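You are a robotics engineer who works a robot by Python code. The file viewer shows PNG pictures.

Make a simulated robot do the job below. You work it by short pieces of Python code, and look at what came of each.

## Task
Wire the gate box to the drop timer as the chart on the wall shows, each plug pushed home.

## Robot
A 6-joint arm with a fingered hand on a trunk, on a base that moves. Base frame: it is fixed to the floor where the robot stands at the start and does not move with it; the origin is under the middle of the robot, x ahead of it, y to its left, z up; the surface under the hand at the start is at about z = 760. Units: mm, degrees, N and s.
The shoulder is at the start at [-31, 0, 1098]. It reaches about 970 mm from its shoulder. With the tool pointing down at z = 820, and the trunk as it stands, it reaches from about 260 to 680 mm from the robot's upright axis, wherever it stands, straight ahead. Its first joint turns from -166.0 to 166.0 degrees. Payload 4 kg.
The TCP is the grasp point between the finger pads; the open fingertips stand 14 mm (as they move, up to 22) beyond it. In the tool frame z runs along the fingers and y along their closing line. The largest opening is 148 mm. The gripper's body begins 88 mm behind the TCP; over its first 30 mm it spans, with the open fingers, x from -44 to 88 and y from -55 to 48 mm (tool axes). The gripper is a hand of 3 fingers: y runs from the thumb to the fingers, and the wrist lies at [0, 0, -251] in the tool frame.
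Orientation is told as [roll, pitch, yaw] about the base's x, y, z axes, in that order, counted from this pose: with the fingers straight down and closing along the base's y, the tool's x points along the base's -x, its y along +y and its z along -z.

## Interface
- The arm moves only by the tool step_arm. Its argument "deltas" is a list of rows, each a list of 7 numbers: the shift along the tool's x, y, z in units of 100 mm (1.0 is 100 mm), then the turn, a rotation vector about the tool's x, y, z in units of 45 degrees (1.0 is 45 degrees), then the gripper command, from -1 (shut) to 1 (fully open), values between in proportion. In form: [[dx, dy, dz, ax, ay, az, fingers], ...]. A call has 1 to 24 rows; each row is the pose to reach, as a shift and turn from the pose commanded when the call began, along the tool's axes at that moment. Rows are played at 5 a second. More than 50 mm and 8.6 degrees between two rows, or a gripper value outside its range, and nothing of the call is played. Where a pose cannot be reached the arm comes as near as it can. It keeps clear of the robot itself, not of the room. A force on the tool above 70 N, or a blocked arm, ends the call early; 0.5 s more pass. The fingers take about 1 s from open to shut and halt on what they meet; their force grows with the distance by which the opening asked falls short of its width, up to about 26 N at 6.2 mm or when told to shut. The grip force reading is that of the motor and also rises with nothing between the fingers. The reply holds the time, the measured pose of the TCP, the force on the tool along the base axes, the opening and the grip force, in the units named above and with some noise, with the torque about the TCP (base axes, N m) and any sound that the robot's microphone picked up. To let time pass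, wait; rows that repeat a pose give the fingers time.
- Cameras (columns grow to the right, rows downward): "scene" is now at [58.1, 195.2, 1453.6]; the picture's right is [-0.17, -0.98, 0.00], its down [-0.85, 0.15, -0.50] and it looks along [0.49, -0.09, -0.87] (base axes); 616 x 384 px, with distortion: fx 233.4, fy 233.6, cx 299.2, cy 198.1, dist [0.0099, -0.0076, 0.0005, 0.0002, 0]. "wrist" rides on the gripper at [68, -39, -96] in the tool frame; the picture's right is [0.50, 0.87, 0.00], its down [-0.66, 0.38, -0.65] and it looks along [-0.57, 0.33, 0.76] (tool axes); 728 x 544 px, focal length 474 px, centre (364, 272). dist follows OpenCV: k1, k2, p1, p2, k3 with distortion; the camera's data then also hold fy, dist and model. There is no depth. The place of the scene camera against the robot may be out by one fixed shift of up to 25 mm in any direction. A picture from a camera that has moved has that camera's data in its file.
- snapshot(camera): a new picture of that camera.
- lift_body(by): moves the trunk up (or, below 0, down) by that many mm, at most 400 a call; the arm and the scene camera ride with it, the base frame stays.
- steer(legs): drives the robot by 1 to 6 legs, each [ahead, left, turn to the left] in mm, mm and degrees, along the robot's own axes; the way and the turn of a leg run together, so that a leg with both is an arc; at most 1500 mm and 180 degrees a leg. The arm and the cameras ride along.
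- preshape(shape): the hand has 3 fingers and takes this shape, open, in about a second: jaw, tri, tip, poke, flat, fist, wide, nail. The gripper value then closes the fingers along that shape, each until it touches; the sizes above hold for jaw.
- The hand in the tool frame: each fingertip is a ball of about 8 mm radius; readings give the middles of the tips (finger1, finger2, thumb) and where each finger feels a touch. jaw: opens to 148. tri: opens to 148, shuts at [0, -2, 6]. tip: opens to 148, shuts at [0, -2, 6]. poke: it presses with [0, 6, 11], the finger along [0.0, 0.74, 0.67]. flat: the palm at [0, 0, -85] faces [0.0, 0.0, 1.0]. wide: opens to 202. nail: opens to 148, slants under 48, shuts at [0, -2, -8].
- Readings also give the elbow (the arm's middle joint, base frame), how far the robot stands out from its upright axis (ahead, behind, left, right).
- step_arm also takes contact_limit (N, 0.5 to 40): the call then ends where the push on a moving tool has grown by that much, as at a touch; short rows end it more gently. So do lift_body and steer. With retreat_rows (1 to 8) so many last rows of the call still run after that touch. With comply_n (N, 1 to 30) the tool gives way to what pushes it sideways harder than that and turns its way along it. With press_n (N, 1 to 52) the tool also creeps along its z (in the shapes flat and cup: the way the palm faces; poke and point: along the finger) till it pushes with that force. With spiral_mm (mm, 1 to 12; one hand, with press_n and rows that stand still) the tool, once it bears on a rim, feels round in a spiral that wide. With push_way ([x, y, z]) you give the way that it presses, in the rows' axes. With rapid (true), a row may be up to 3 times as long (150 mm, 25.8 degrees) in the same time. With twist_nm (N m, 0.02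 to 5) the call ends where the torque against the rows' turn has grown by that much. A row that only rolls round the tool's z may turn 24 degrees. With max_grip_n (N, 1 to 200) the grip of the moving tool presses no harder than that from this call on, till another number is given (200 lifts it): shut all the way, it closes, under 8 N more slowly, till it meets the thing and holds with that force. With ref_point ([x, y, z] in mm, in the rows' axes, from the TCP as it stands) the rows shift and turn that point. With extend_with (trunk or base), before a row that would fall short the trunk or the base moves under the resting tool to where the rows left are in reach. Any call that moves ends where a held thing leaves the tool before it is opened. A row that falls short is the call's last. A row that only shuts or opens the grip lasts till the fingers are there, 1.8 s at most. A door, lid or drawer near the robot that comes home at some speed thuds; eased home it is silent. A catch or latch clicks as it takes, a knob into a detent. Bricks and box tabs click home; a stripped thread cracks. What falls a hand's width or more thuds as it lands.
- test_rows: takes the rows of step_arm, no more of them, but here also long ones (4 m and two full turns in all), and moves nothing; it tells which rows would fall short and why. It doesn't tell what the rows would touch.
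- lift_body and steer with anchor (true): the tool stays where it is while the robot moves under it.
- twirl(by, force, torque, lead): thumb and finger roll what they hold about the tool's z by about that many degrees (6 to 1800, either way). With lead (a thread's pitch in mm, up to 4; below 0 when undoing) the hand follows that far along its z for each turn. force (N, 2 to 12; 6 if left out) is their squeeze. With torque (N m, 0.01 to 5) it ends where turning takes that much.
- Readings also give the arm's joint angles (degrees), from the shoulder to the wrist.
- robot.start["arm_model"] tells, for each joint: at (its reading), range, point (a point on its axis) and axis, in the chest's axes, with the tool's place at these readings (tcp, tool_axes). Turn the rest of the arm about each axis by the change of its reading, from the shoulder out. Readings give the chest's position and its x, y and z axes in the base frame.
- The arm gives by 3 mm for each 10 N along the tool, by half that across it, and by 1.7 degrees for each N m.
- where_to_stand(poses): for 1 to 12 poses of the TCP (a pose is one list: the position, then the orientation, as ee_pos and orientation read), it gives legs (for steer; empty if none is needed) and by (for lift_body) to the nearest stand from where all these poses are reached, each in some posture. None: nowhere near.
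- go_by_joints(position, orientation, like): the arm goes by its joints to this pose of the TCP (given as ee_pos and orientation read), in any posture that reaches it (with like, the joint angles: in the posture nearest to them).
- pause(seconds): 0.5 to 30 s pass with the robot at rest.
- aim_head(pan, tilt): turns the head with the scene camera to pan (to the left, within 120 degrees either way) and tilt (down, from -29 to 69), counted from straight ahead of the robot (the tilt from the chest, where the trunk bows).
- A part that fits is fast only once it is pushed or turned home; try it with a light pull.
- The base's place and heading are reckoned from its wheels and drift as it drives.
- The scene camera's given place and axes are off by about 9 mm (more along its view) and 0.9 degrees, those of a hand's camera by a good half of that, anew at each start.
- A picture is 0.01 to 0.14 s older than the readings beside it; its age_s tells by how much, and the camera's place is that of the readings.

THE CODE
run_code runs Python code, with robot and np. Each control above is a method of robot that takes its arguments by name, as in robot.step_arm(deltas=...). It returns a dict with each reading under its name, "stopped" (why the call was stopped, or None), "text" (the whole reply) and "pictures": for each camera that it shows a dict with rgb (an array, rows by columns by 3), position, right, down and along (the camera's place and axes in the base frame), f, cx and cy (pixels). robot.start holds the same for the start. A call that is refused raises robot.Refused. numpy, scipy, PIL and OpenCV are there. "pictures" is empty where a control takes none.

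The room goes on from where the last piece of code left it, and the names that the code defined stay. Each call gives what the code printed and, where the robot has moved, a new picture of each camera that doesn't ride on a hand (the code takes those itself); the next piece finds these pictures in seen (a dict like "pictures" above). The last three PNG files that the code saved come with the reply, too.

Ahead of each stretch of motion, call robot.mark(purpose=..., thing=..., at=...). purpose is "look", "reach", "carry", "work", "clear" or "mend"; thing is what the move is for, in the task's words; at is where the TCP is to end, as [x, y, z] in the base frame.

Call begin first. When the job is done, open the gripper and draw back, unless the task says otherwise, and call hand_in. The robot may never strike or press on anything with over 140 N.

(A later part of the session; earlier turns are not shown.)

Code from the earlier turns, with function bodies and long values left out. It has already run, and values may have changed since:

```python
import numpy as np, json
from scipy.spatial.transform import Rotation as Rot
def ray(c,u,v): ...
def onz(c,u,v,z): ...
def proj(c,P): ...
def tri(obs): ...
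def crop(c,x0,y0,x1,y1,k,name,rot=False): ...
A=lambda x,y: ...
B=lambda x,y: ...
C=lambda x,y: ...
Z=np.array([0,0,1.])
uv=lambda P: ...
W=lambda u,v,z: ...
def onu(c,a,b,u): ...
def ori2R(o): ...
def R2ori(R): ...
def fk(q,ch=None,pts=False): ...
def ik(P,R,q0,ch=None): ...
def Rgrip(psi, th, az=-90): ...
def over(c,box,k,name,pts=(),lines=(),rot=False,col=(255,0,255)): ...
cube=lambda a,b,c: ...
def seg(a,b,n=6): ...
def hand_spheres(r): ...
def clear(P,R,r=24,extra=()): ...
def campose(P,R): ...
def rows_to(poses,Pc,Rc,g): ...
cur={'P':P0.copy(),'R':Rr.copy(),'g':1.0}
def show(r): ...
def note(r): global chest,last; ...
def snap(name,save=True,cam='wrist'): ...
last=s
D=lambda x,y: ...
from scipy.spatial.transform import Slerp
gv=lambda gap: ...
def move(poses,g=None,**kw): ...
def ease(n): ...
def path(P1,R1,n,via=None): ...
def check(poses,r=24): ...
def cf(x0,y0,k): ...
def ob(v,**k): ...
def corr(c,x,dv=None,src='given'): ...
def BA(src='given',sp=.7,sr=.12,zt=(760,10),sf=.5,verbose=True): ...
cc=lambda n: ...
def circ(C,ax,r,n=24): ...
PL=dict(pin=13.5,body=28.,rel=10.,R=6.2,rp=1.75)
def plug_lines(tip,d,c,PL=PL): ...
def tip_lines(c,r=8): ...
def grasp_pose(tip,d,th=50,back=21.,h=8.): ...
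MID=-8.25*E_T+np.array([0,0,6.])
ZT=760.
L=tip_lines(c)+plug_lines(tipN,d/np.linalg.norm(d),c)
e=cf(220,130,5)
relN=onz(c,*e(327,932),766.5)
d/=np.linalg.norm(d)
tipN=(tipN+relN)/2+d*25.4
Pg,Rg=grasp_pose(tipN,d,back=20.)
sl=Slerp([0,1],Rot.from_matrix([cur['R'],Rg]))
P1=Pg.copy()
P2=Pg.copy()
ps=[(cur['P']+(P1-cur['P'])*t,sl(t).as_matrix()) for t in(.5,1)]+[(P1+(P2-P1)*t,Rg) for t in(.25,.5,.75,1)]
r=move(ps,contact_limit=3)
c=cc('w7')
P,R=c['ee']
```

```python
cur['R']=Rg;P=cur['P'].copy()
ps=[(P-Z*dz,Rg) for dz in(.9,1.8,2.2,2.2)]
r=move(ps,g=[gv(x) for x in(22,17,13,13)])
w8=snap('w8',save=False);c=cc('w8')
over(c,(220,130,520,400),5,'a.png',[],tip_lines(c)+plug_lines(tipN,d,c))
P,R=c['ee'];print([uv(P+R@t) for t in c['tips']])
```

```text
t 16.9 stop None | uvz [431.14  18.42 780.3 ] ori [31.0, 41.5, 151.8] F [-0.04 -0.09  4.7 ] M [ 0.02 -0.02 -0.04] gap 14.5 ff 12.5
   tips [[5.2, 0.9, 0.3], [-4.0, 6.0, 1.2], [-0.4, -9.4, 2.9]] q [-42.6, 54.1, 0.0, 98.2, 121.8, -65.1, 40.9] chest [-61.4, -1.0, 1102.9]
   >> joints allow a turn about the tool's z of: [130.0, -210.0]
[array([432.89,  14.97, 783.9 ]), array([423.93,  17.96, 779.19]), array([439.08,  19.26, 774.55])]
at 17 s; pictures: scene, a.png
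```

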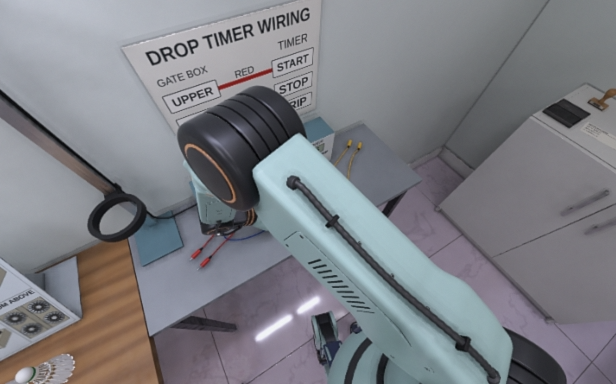

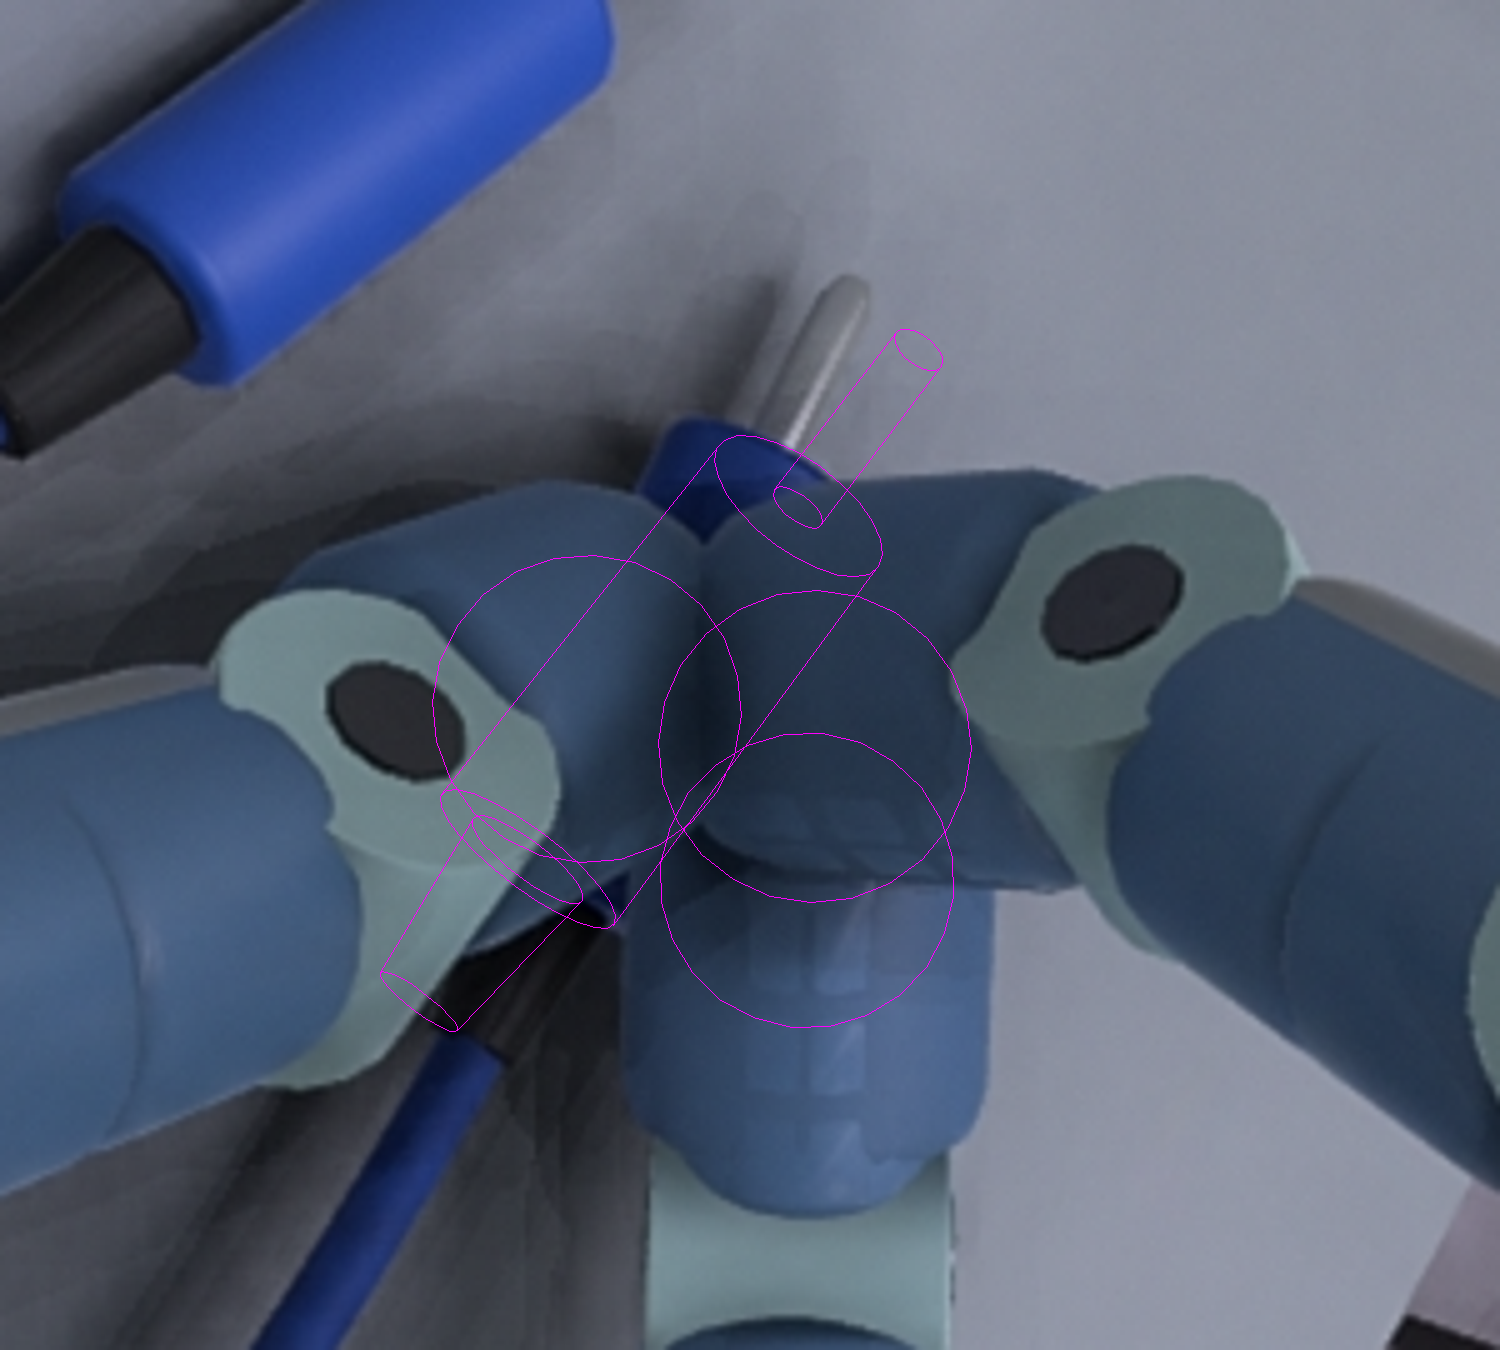

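```python
cur['R']=Rg;P=cur['P'].copy()
ps=[(P+Z*dz,Rg) for dz in(2.,4.,4.,4.)]
r=move(ps,g=[gv(x) for x in(22,24,24,24)],max_grip_n=4)
w9=snap('w9',save=False);c=cc('w9')
over(c,(220,130,520,400),5,'a.png',[],tip_lines(c)+plug_lines(tipN,d,c))
P,R=c['ee'];print([uv(P+R@t) for t in c['tips']])
```

```text
t 18.0 stop None | uvz [431.14  17.03 781.5 ] ori [30.9, 41.6, 151.9] F [-0.34  0.24  0.2 ] M [-0.01  0.01  0.01] gap 25.1 ff 0.0
   tips [[17.7, 10.3, 5.3], [-16.9, 10.4, 5.9], [-0.8, -19.3, 5.1]] q [-42.6, 53.7, 0.0, 98.6, 121.9, -65.1, 40.8] chest [-61.2, -0.9, 1102.9]
   >> mean force: [0.21, 0.14, -0.45]
   >> joints allow a turn about the tool's z of: [130.0, -210.0]
[array([430.74,  -0.18, 793.81]), array([413.71,  18.89, 770.49]), array([447.49,  19.44, 770.28])]
at 18 s; pictures: scene, a.png
```

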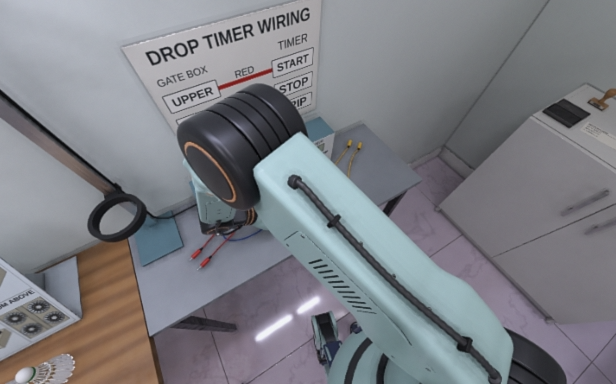

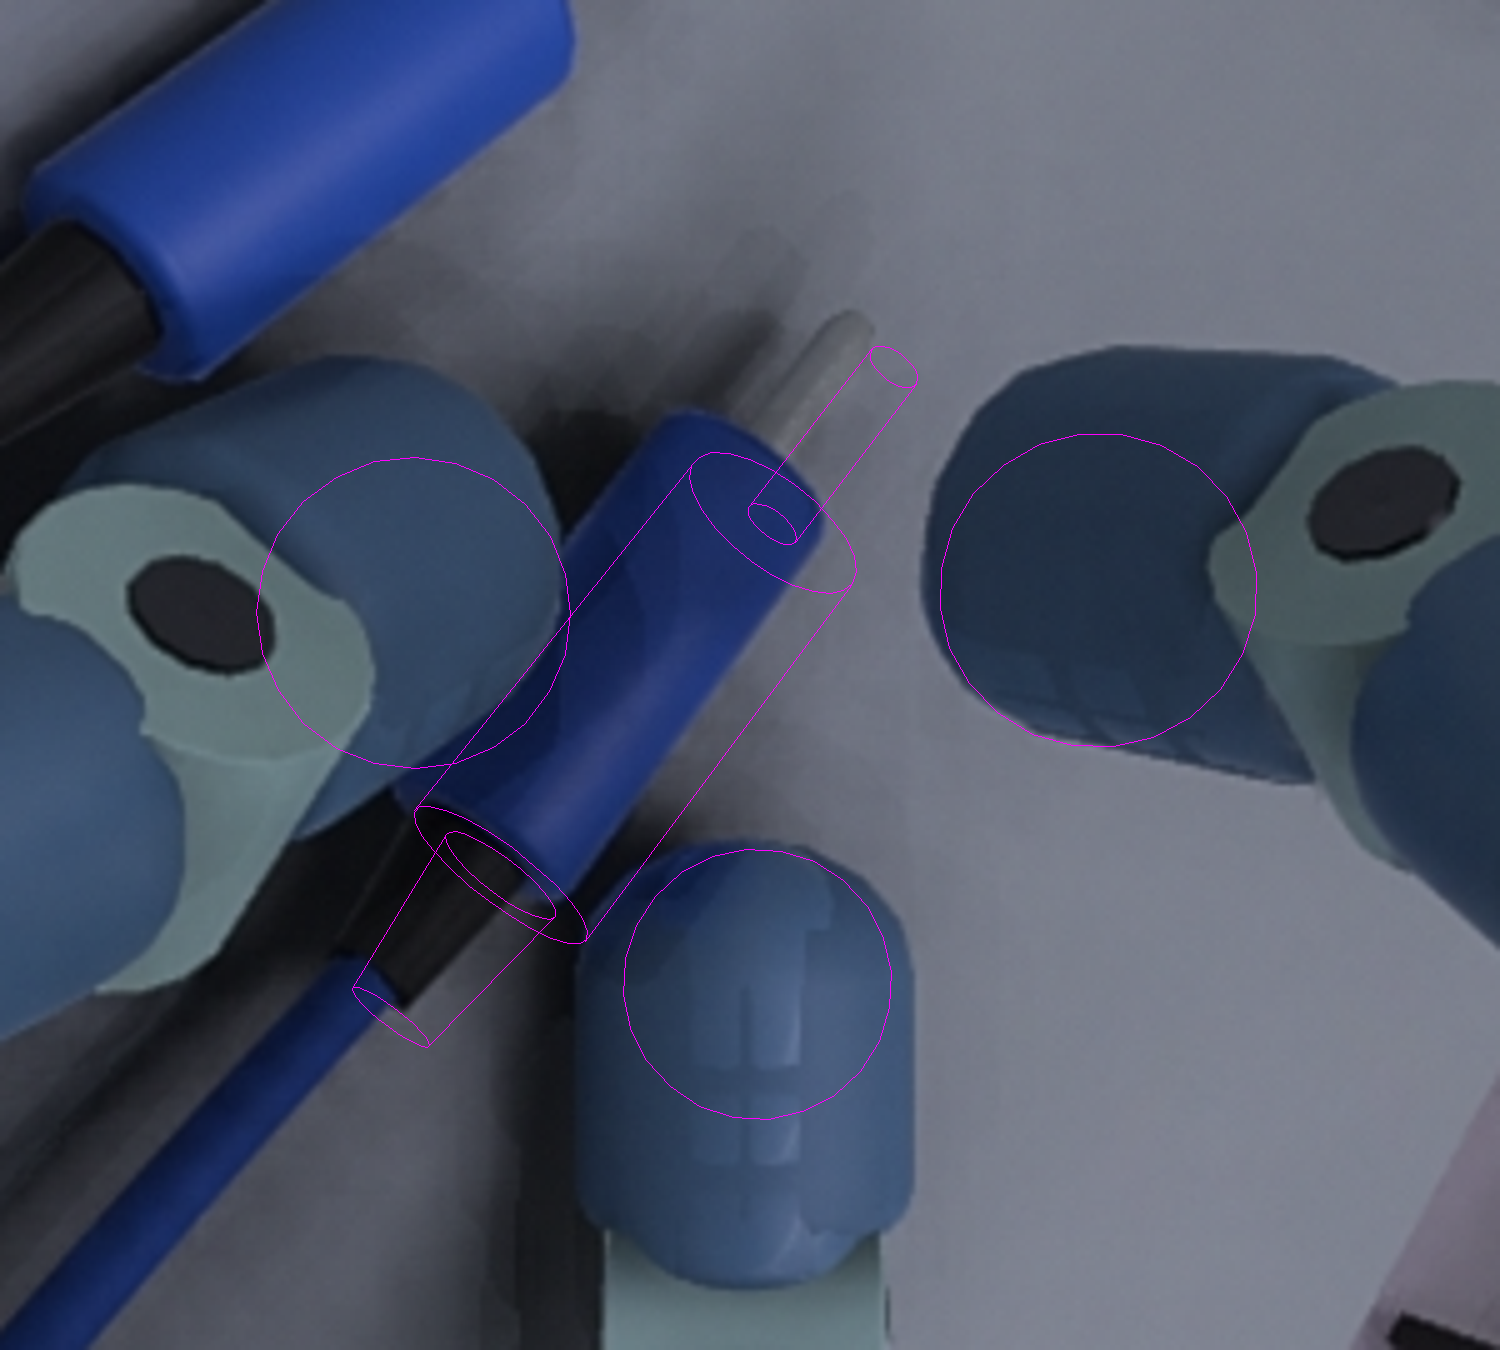

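```python
def plug_from(c,pt,pr,z=766.3):
    t=onz(c,*pt,z);r_=onz(c,*pr,z);d=t-r_;L=np.linalg.norm(d);d/=L
    print('plug',uv(t),'heading',round(np.degrees(np.arctan2(d[1],d[0])),1),'len',round(L,1))
    return (t+r_)/2+d*25.5,d
c=cc('w9');tipN,d=plug_from(c,e(858,320),e(368,982))
def grasp_pose(tip,d,th=50,back=20.,h=8.8,roll=2.):
    psi=np.degrees(np.arctan2(d[1],d[0]));dh=np.array([d[0],d[1],0]);dh/=np.linalg.norm(dh)
    R=Rot.from_rotvec(dh*np.radians(roll)).as_matrix()@Rgrip(psi,th,30)
    M=tip-dh*(PL['pin']+back);M[2]=ZT+h
    return M-R@MID,R
Pg,Rg=grasp_pose(tipN,d,back=19.);print(uv(Pg),uv(np.array(last['ee_pos'])),uv(cur['P']))
cur['P']=np.array(last['ee_pos'])
P1=Pg.copy();P1[2]=781.5;P2=Pg.copy();P2[2]=777.
ps=[(P1,Rg),(P1,Rg)]+[(P1+(P2-P1)*t,Rg) for t in(.2,.4,.6,.8,1)]
r=move(ps,g=gv(20),contact_limit=2)
w10=snap('w10',save=False);c=cc('w10')
over(c,(220,130,520,400),5,'a.png',[],tip_lines(c)+plug_lines(tipN,d,c))
P,R=c['ee'];print([uv(P+R@t) for t in c['tips']])
```

```text
plug [433.82 -16.42 766.3 ] heading -68.4 len 50.4
[433.14  15.29 778.97] [431.14  17.03 781.5 ] [429.62  16.97 782.8 ]
t 20.1 stop stopped in row 7: the force on the tool changed by as much as was asked; the commanded pose now lies on the row's line, as far along as the tool got | uvz [431.6  14.6 779.9] ori [29.0, 43.0, 152.3] F [-0.41  0.05  1.4 ] M [-0.   -0.01 -0.01] gap 19.9 ff 0.1
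   tips [[14.3, 8.4, 5.4], [-14.9, 9.0, 5.4], [0.3, -18.1, 5.9]] q [-42.8, 53.6, 0.0, 100.4, 118.4, -63.7, 44.2] chest [-61.3, -0.9, 1102.9]
   >> touch: [-, -, [-5.8, -19.3, 15.1]]
   >> joints allow a turn about the tool's z of: [120.0, -210.0]
   >> stopped in row 7: the force on the tool changed by as much as was asked; the commanded pose now lies on the row's line, as far along as the tool got
[array([431.31,  -0.17, 789.18]), array([416.69,  15.68, 769.48]), array([447.76,  15.85, 769.91])]
at 20 s; pictures: scene, a.png
```

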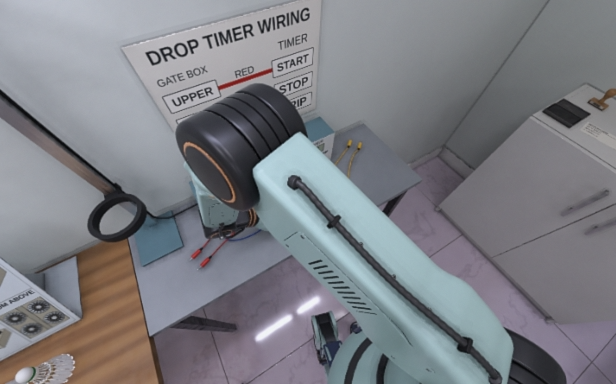

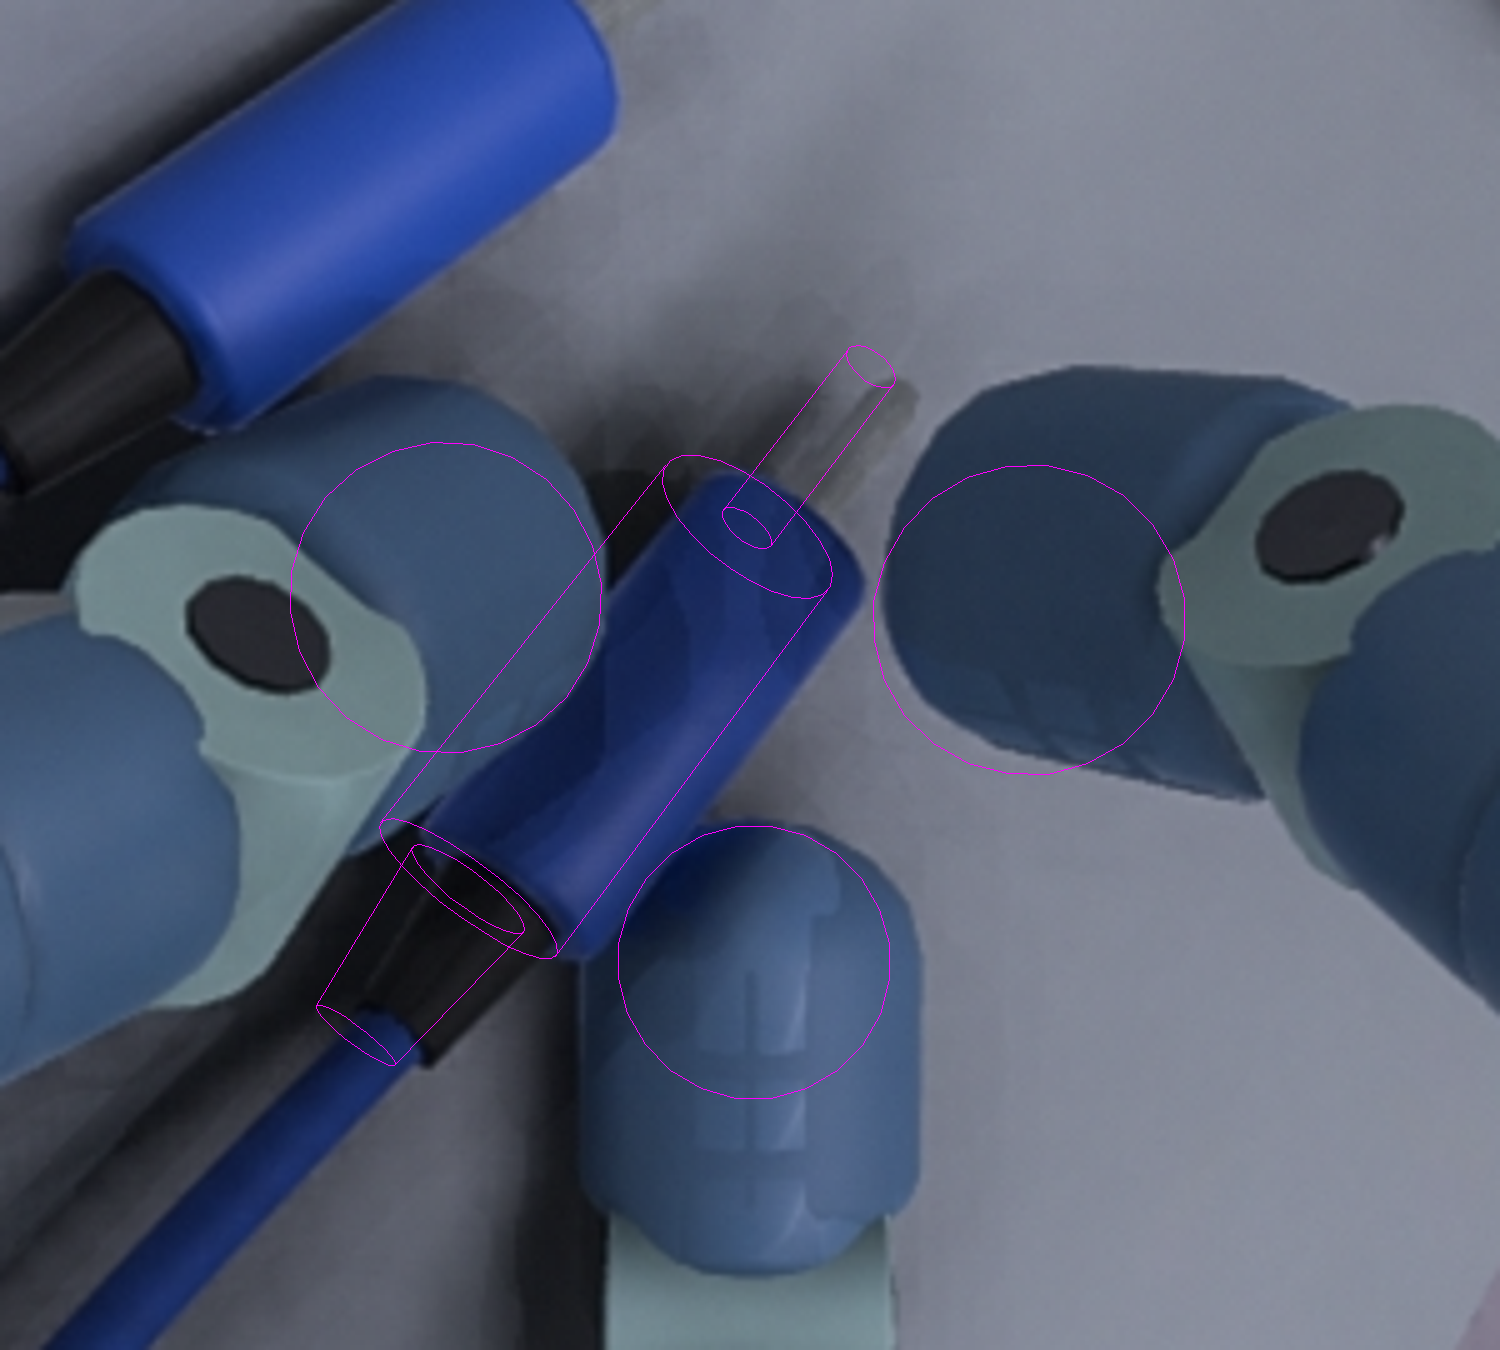

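```python
cur['R']=Rg;P=cur['P'].copy()
ps=[(P-Z*dz,Rg) for dz in(.6,.8,.8)]
r=move(ps,g=gv(16),max_grip_n=4)
w11=snap('w11',save=False);c=cc('w11')
over(c,(220,130,520,400),5,'a.png',[],tip_lines(c)+plug_lines(tipN,d,c))
P,R=c['ee'];print([uv(P+R@t) for t in c['tips']])
```

```text
t 21.1 stop None | uvz [431.69  14.56 779.7 ] ori [29.0, 43.0, 152.3] F [-0.17  0.39  0.6 ] M [ 0.01 -0.    0.01] gap 16.3 ff 1.9
   tips [[9.6, 5.9, 3.8], [-11.2, 7.4, 4.0], [0.2, -15.0, 4.9]] q [-42.8, 53.6, 0.0, 100.4, 118.4, -63.7, 44.2] chest [-61.2, -0.9, 1103.0]
   >> touch: [-, [-10.1, 0.8, 6.3], [-4.9, -9.4, 5.6]]
   >> joints allow a turn about the tool's z of: [120.0, -210.0]
[array([431.27,   4.43, 785.91]), array([419.93,  15.21, 772.13]), array([445.06,  15.62, 771.38])]
at 21 s; pictures: scene, a.png
```

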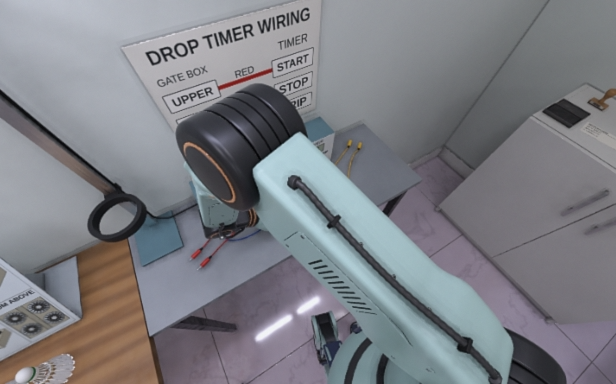

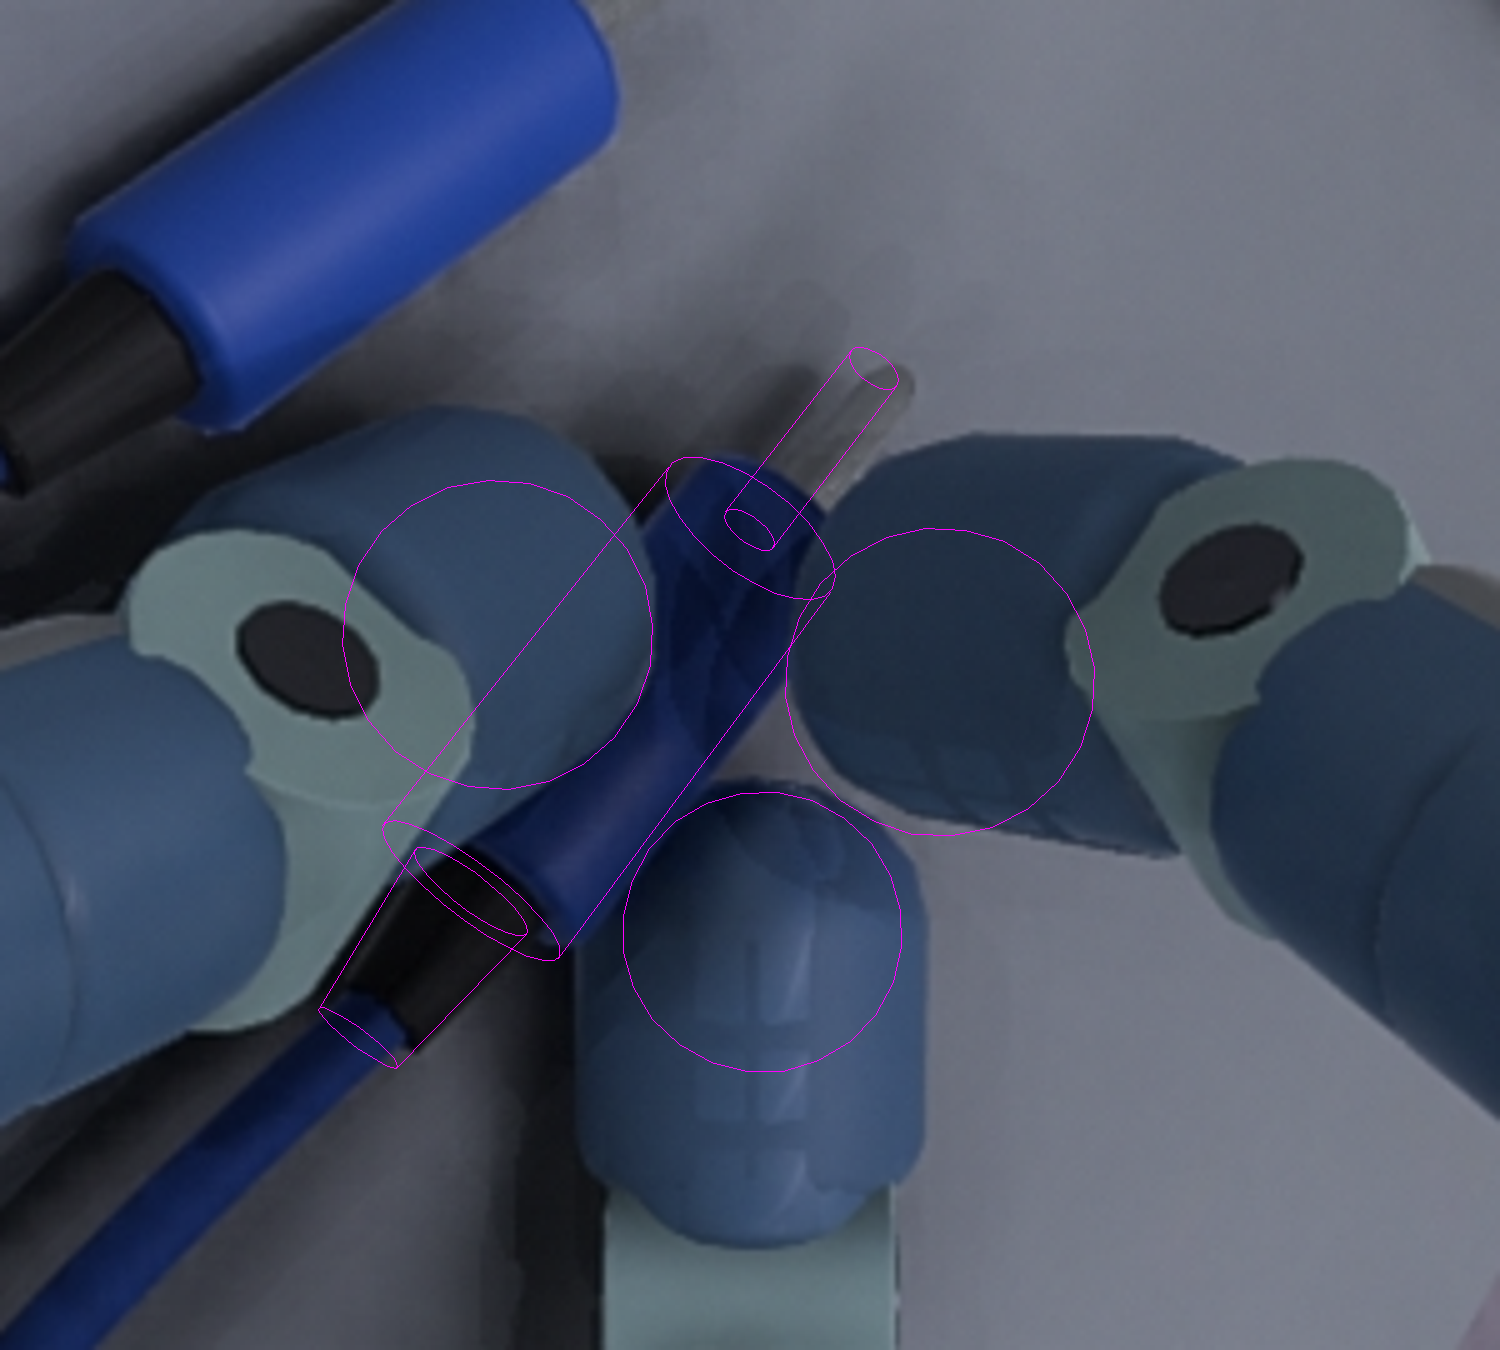

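```python
robot.mark(purpose='carry',thing='blue lead, near plug',at=[float(x) for x in W(515,-124,808)])
P=cur['P'].copy()
ps=[(P+Z*dz,Rg) for dz in(2,5,9,14,20,25)]
r=move(ps)
w12=snap('w12',save=False);c=cc('w12')
over(c,(220,130,520,400),5,'a.png',[],tip_lines(c));over(c,(0,0,728,544),2,'b.png')
P,R=c['ee'];print([uv(P+R@t) for t in c['tips']])
```

```text
t 22.5 stop stopped in row 5: the held thing left the tool; the commanded pose is now the measured one | uvz [433.61  14.26 787.4 ] ori [29.0, 43.0, 152.3] F [0.  0.  0.2] M [ 0.02 -0.01 -0.01] gap 15.4 ff 0.0
   tips [[13.9, 7.6, 6.4], [-14.1, 8.4, 5.5], [0.3, -15.9, 5.7]] q [-42.8, 52.4, 0.0, 101.1, 118.6, -64.0, 43.6] chest [-61.1, -0.8, 1103.0]
   >> joints allow a turn about the tool's z of: [120.0, -210.0]
   >> stopped in row 5: the held thing left the tool; the commanded pose is now the measured one
[array([433.85,  -0.8 , 795.48]), array([419.61,  15.02, 777.24]), array([447.84,  14.94, 778.32])]
at 23 s; pictures: scene, a.png, b.png
```

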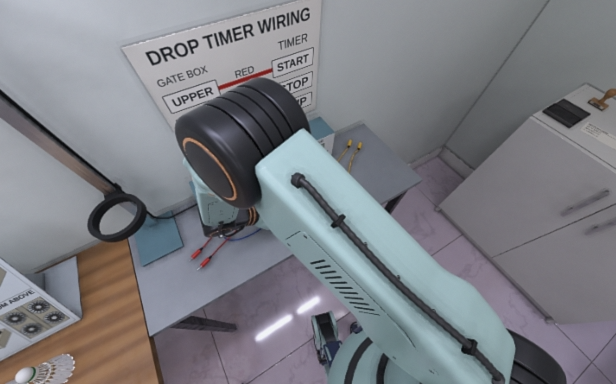

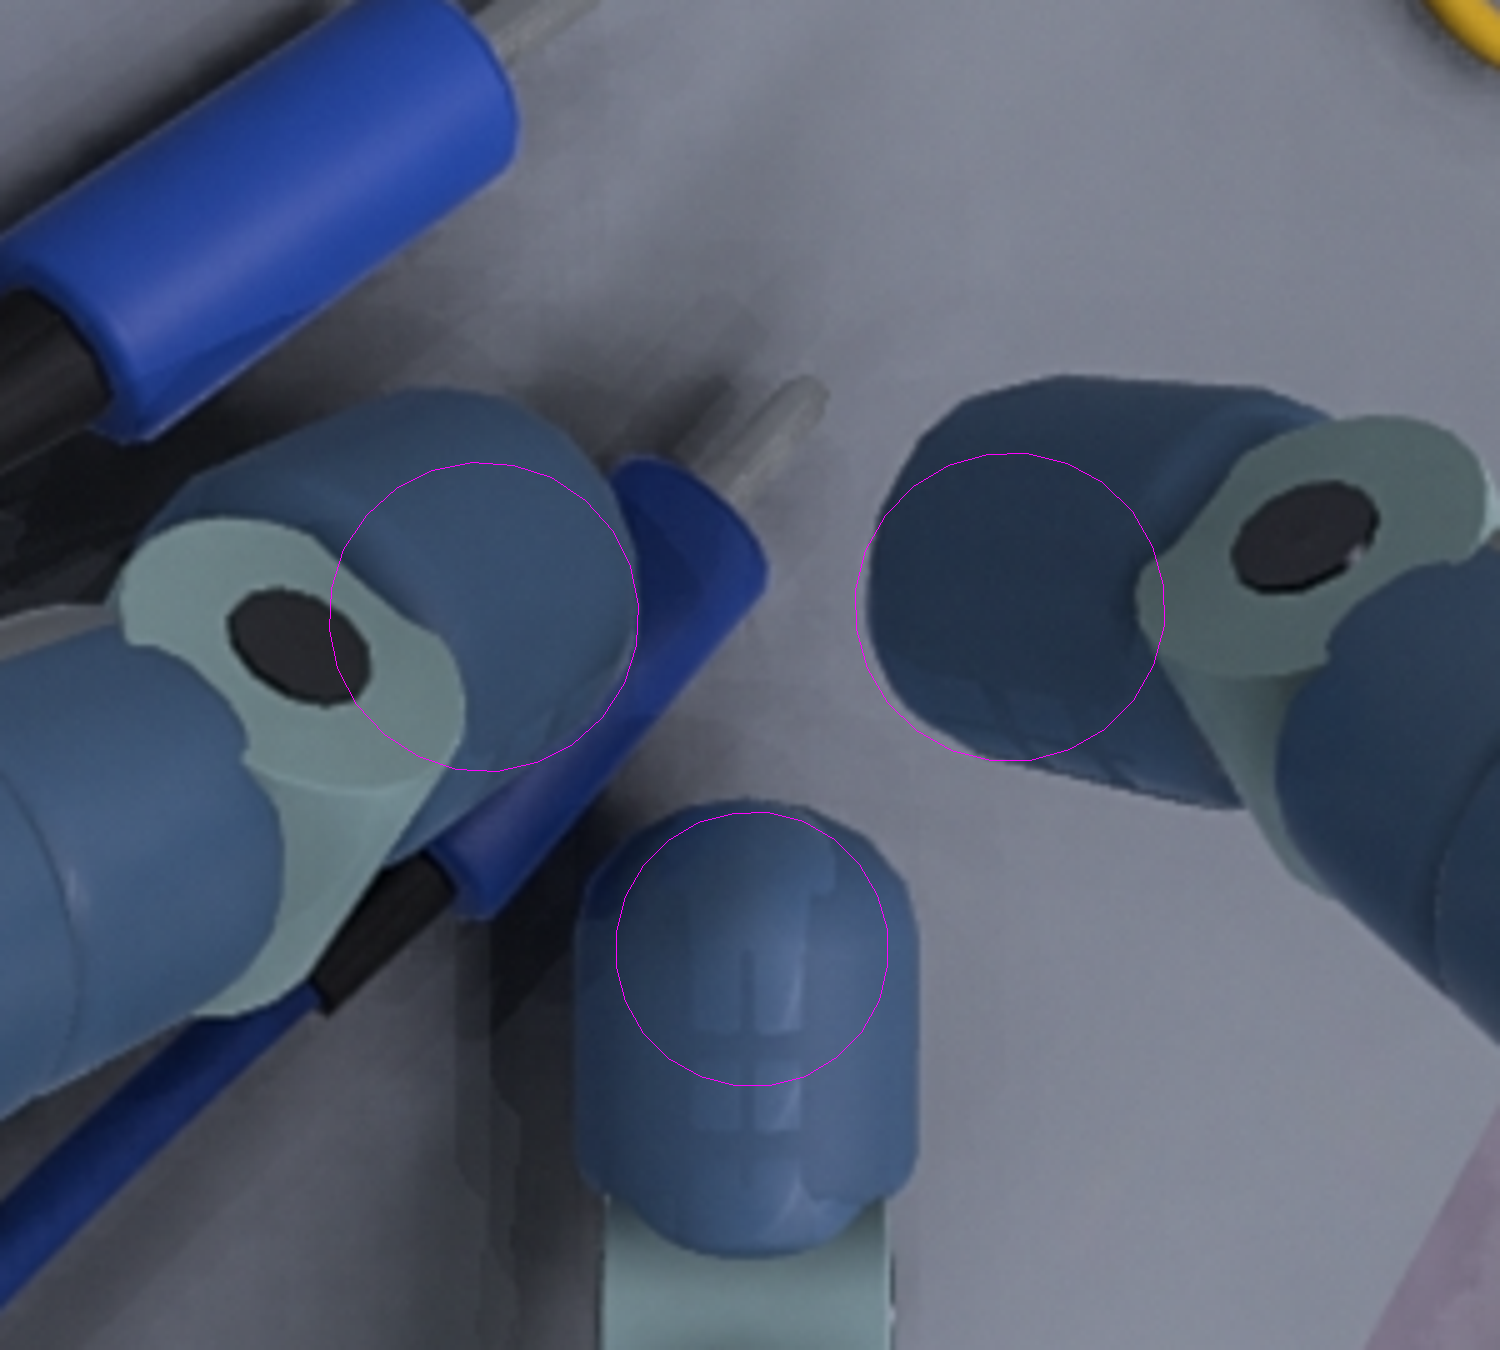

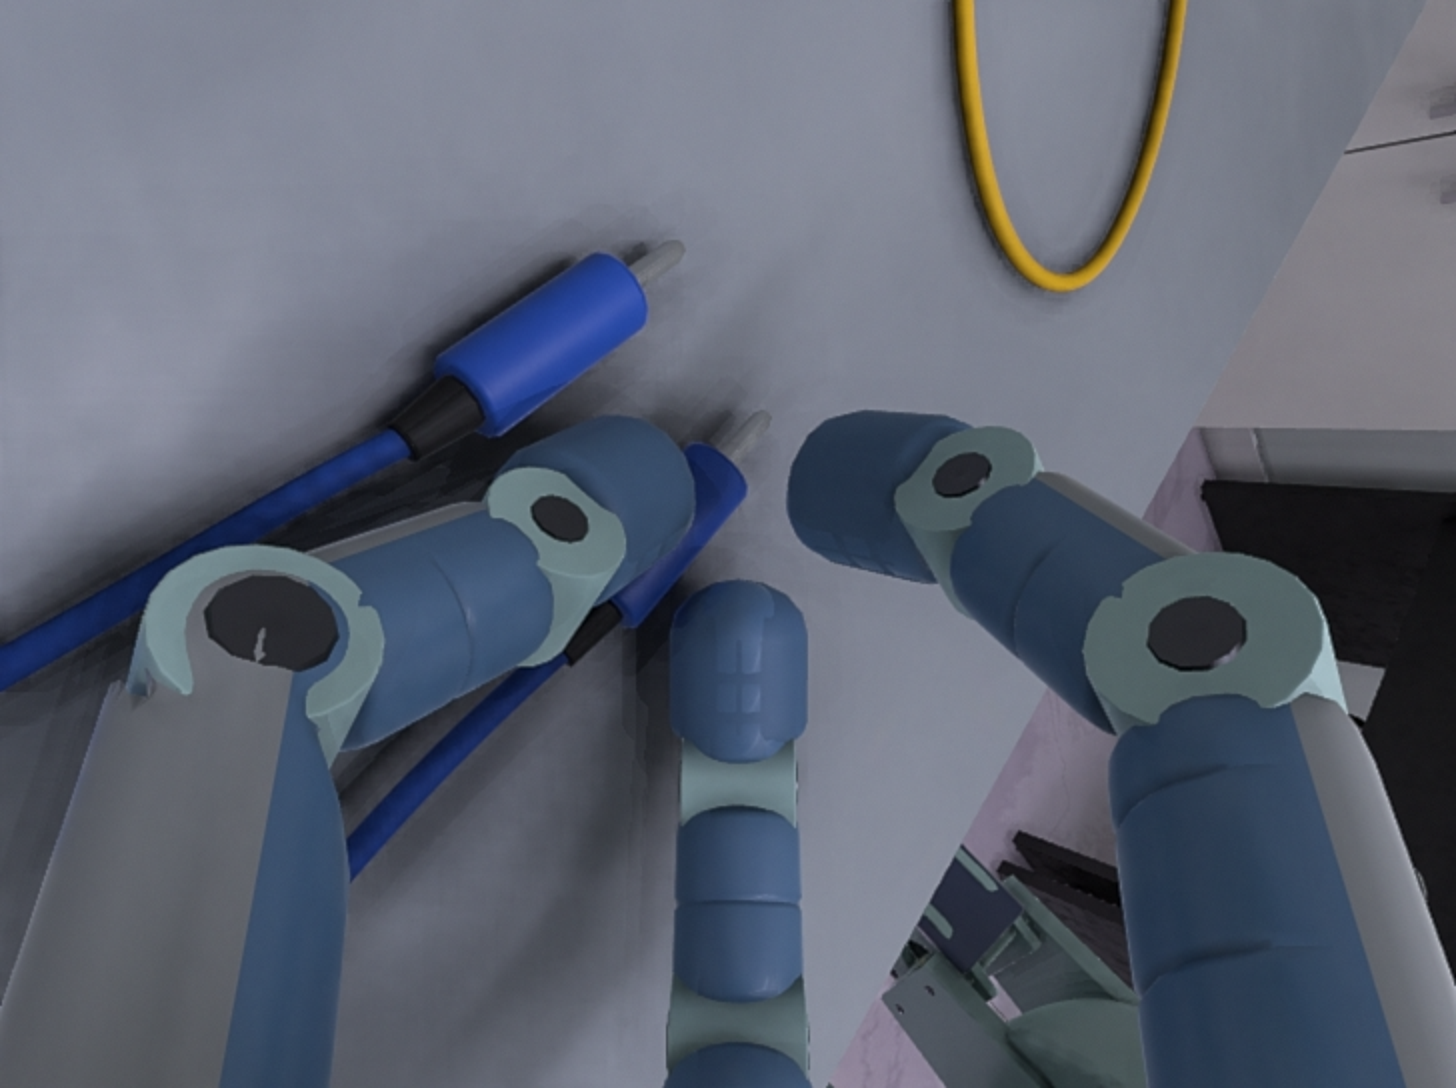

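```python
c=cc('w12');tipN,d=plug_from(c,e(815,388),e(300,982))
for n,p in dict(DIP=(280,259),PIP=(136,311)).items():
    o,dd=ray(c,*p);P,R=c['ee'];o=R.T@(o-P);dd=R.T@dd;print(n,o+dd*(9.5-o[0])/dd[0])
Pg,Rg=grasp_pose(tipN,d,th=58,back=19.,roll=1.5);print(uv(Pg))
robot.mark(purpose='mend',thing='blue lead, near plug',at=[float(x) for x in Pg])
P1=Pg+Z*5;P2=Pg-Z*3
ps=path(P1,Rg,2)+[(P1+(P2-P1)*t,Rg) for t in(.25,.45,.6,.75,.88,1)]
check(ps,16)
r=move(ps,contact_limit=2.5)
w13=snap('w13',save=False);c=cc('w13')
over(c,(220,130,520,400),5,'a.png',[],tip_lines(c)+plug_lines(tipN,d,c))
P,R=c['ee'];print([uv(P+R@t) for t in c['tips']])
```

```text
plug [433.41 -17.76 766.3 ] heading -71.5 len 50.4
DIP [  9.5  -27.16 -13.31]
PIP [  9.5  -47.61 -38.55]
[434.56  15.32 778.97]
clear {'gate': 30, 'timer': 90, 'wall': 119, 'ring': 57, 'post': 168, 'table': -3} step [2.  4.2] q min [-44.01  55.44   0.    92.97 119.66 -73.44  43.71] max [-43.49  59.49   0.    97.24 120.48 -68.75  44.26]
t 24.8 stop stopped in row 8: the force on the tool changed by as much as was asked; the commanded pose now lies on the row's line, as far along as the tool got | uvz [431.78  15.92 779.  ] ori [36.8, 48.2, 154.6] F [-0.29 -0.21  0.3 ] M [-0.01  0.05 -0.01] gap 15.4 ff 0.1
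   tips [[13.9, 7.6, 6.4], [-13.6, 8.1, 6.7], [0.3, -15.9, 5.7]] q [-44.0, 58.9, 0.0, 93.8, 120.3, -72.9, 44.6] chest [-61.3, -0.9, 1102.9]
   >> touch: [-, [-20.0, 6.8, 10.7], [-4.7, -17.4, 15.8]]
   >> joints allow a turn about the tool's z of: [120.0, -210.0]
   >> stopped in row 8: the force on the tool changed by as much as was asked; the commanded pose now lies on the row's line, as far along as the tool got
[array([431.28,   2.06, 788.98]), array([418.19,  14.97, 768.52]), array([445.91,  14.59, 769.83])]
at 25 s; pictures: scene, a.png
```

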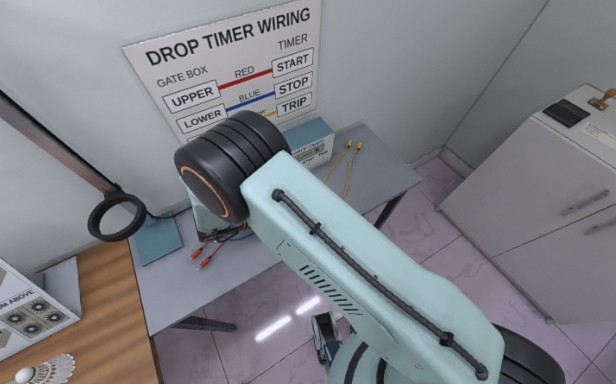

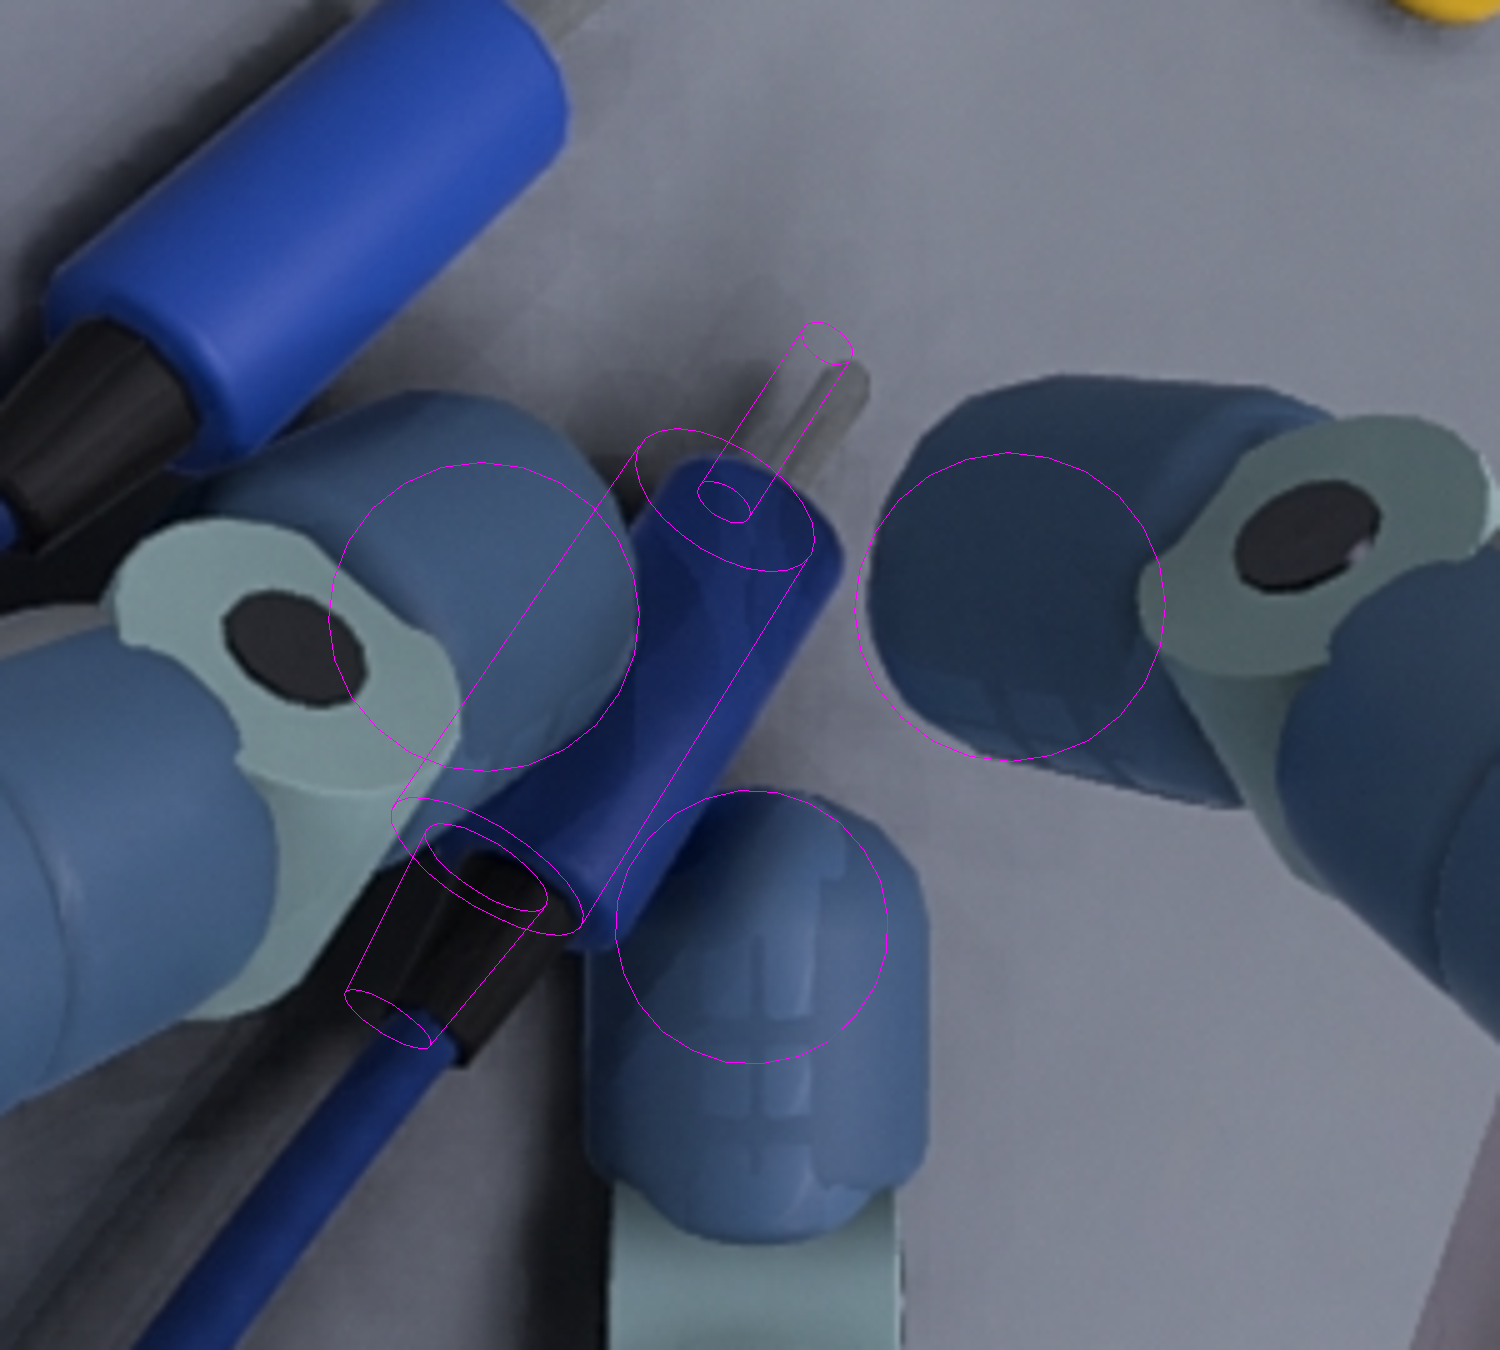

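```python
cur['R']=Rg;P=cur['P'].copy()
ps=[(P-Z*dz,Rg) for dz in(.5,.7,.7)]
r=move(ps,g=gv(11),max_grip_n=2.5)
w14=snap('w14',save=False);c=cc('w14')
over(c,(220,130,520,400),5,'a.png',[],tip_lines(c)+plug_lines(tipN,d,c))
P,R=c['ee'];print([uv(P+R@t) for t in c['tips']])
def touches(r):
    P,R=np.array(r['ee_pos']),ori2R(r['orientation'])
    if 'touch' in r: print('touch',r['touch'])
touches(r)
```

```text
t 25.6 stop None | uvz [434.34  16.44 777.4 ] ori [36.7, 48.4, 154.8] F [0.29 0.75 2.3 ] M [-0.01 -0.05  0.01] gap 14.7 ff 2.1
   tips [[9.6, 4.6, 4.9], [-10.8, 8.5, 5.3], [0.7, -14.1, 5.1]] q [-44.0, 59.1, 0.0, 93.7, 120.2, -72.9, 44.6] chest [-61.3, -0.9, 1103.0]
   >> touch: [-, [-9.9, 1.4, 5.4], [-3.7, -12.0, 10.0]]
   >> joints allow a turn about the tool's z of: [120.0, -210.0]
[array([434.59,   6.62, 783.8 ]), array([421.74,  15.15, 769.88]), array([447.1 ,  15.06, 769.61])]
touch [None, [-9.9, 1.4, 5.4], [-3.7, -12.0, 10.0]]
at 26 s; pictures: scene, a.png
```

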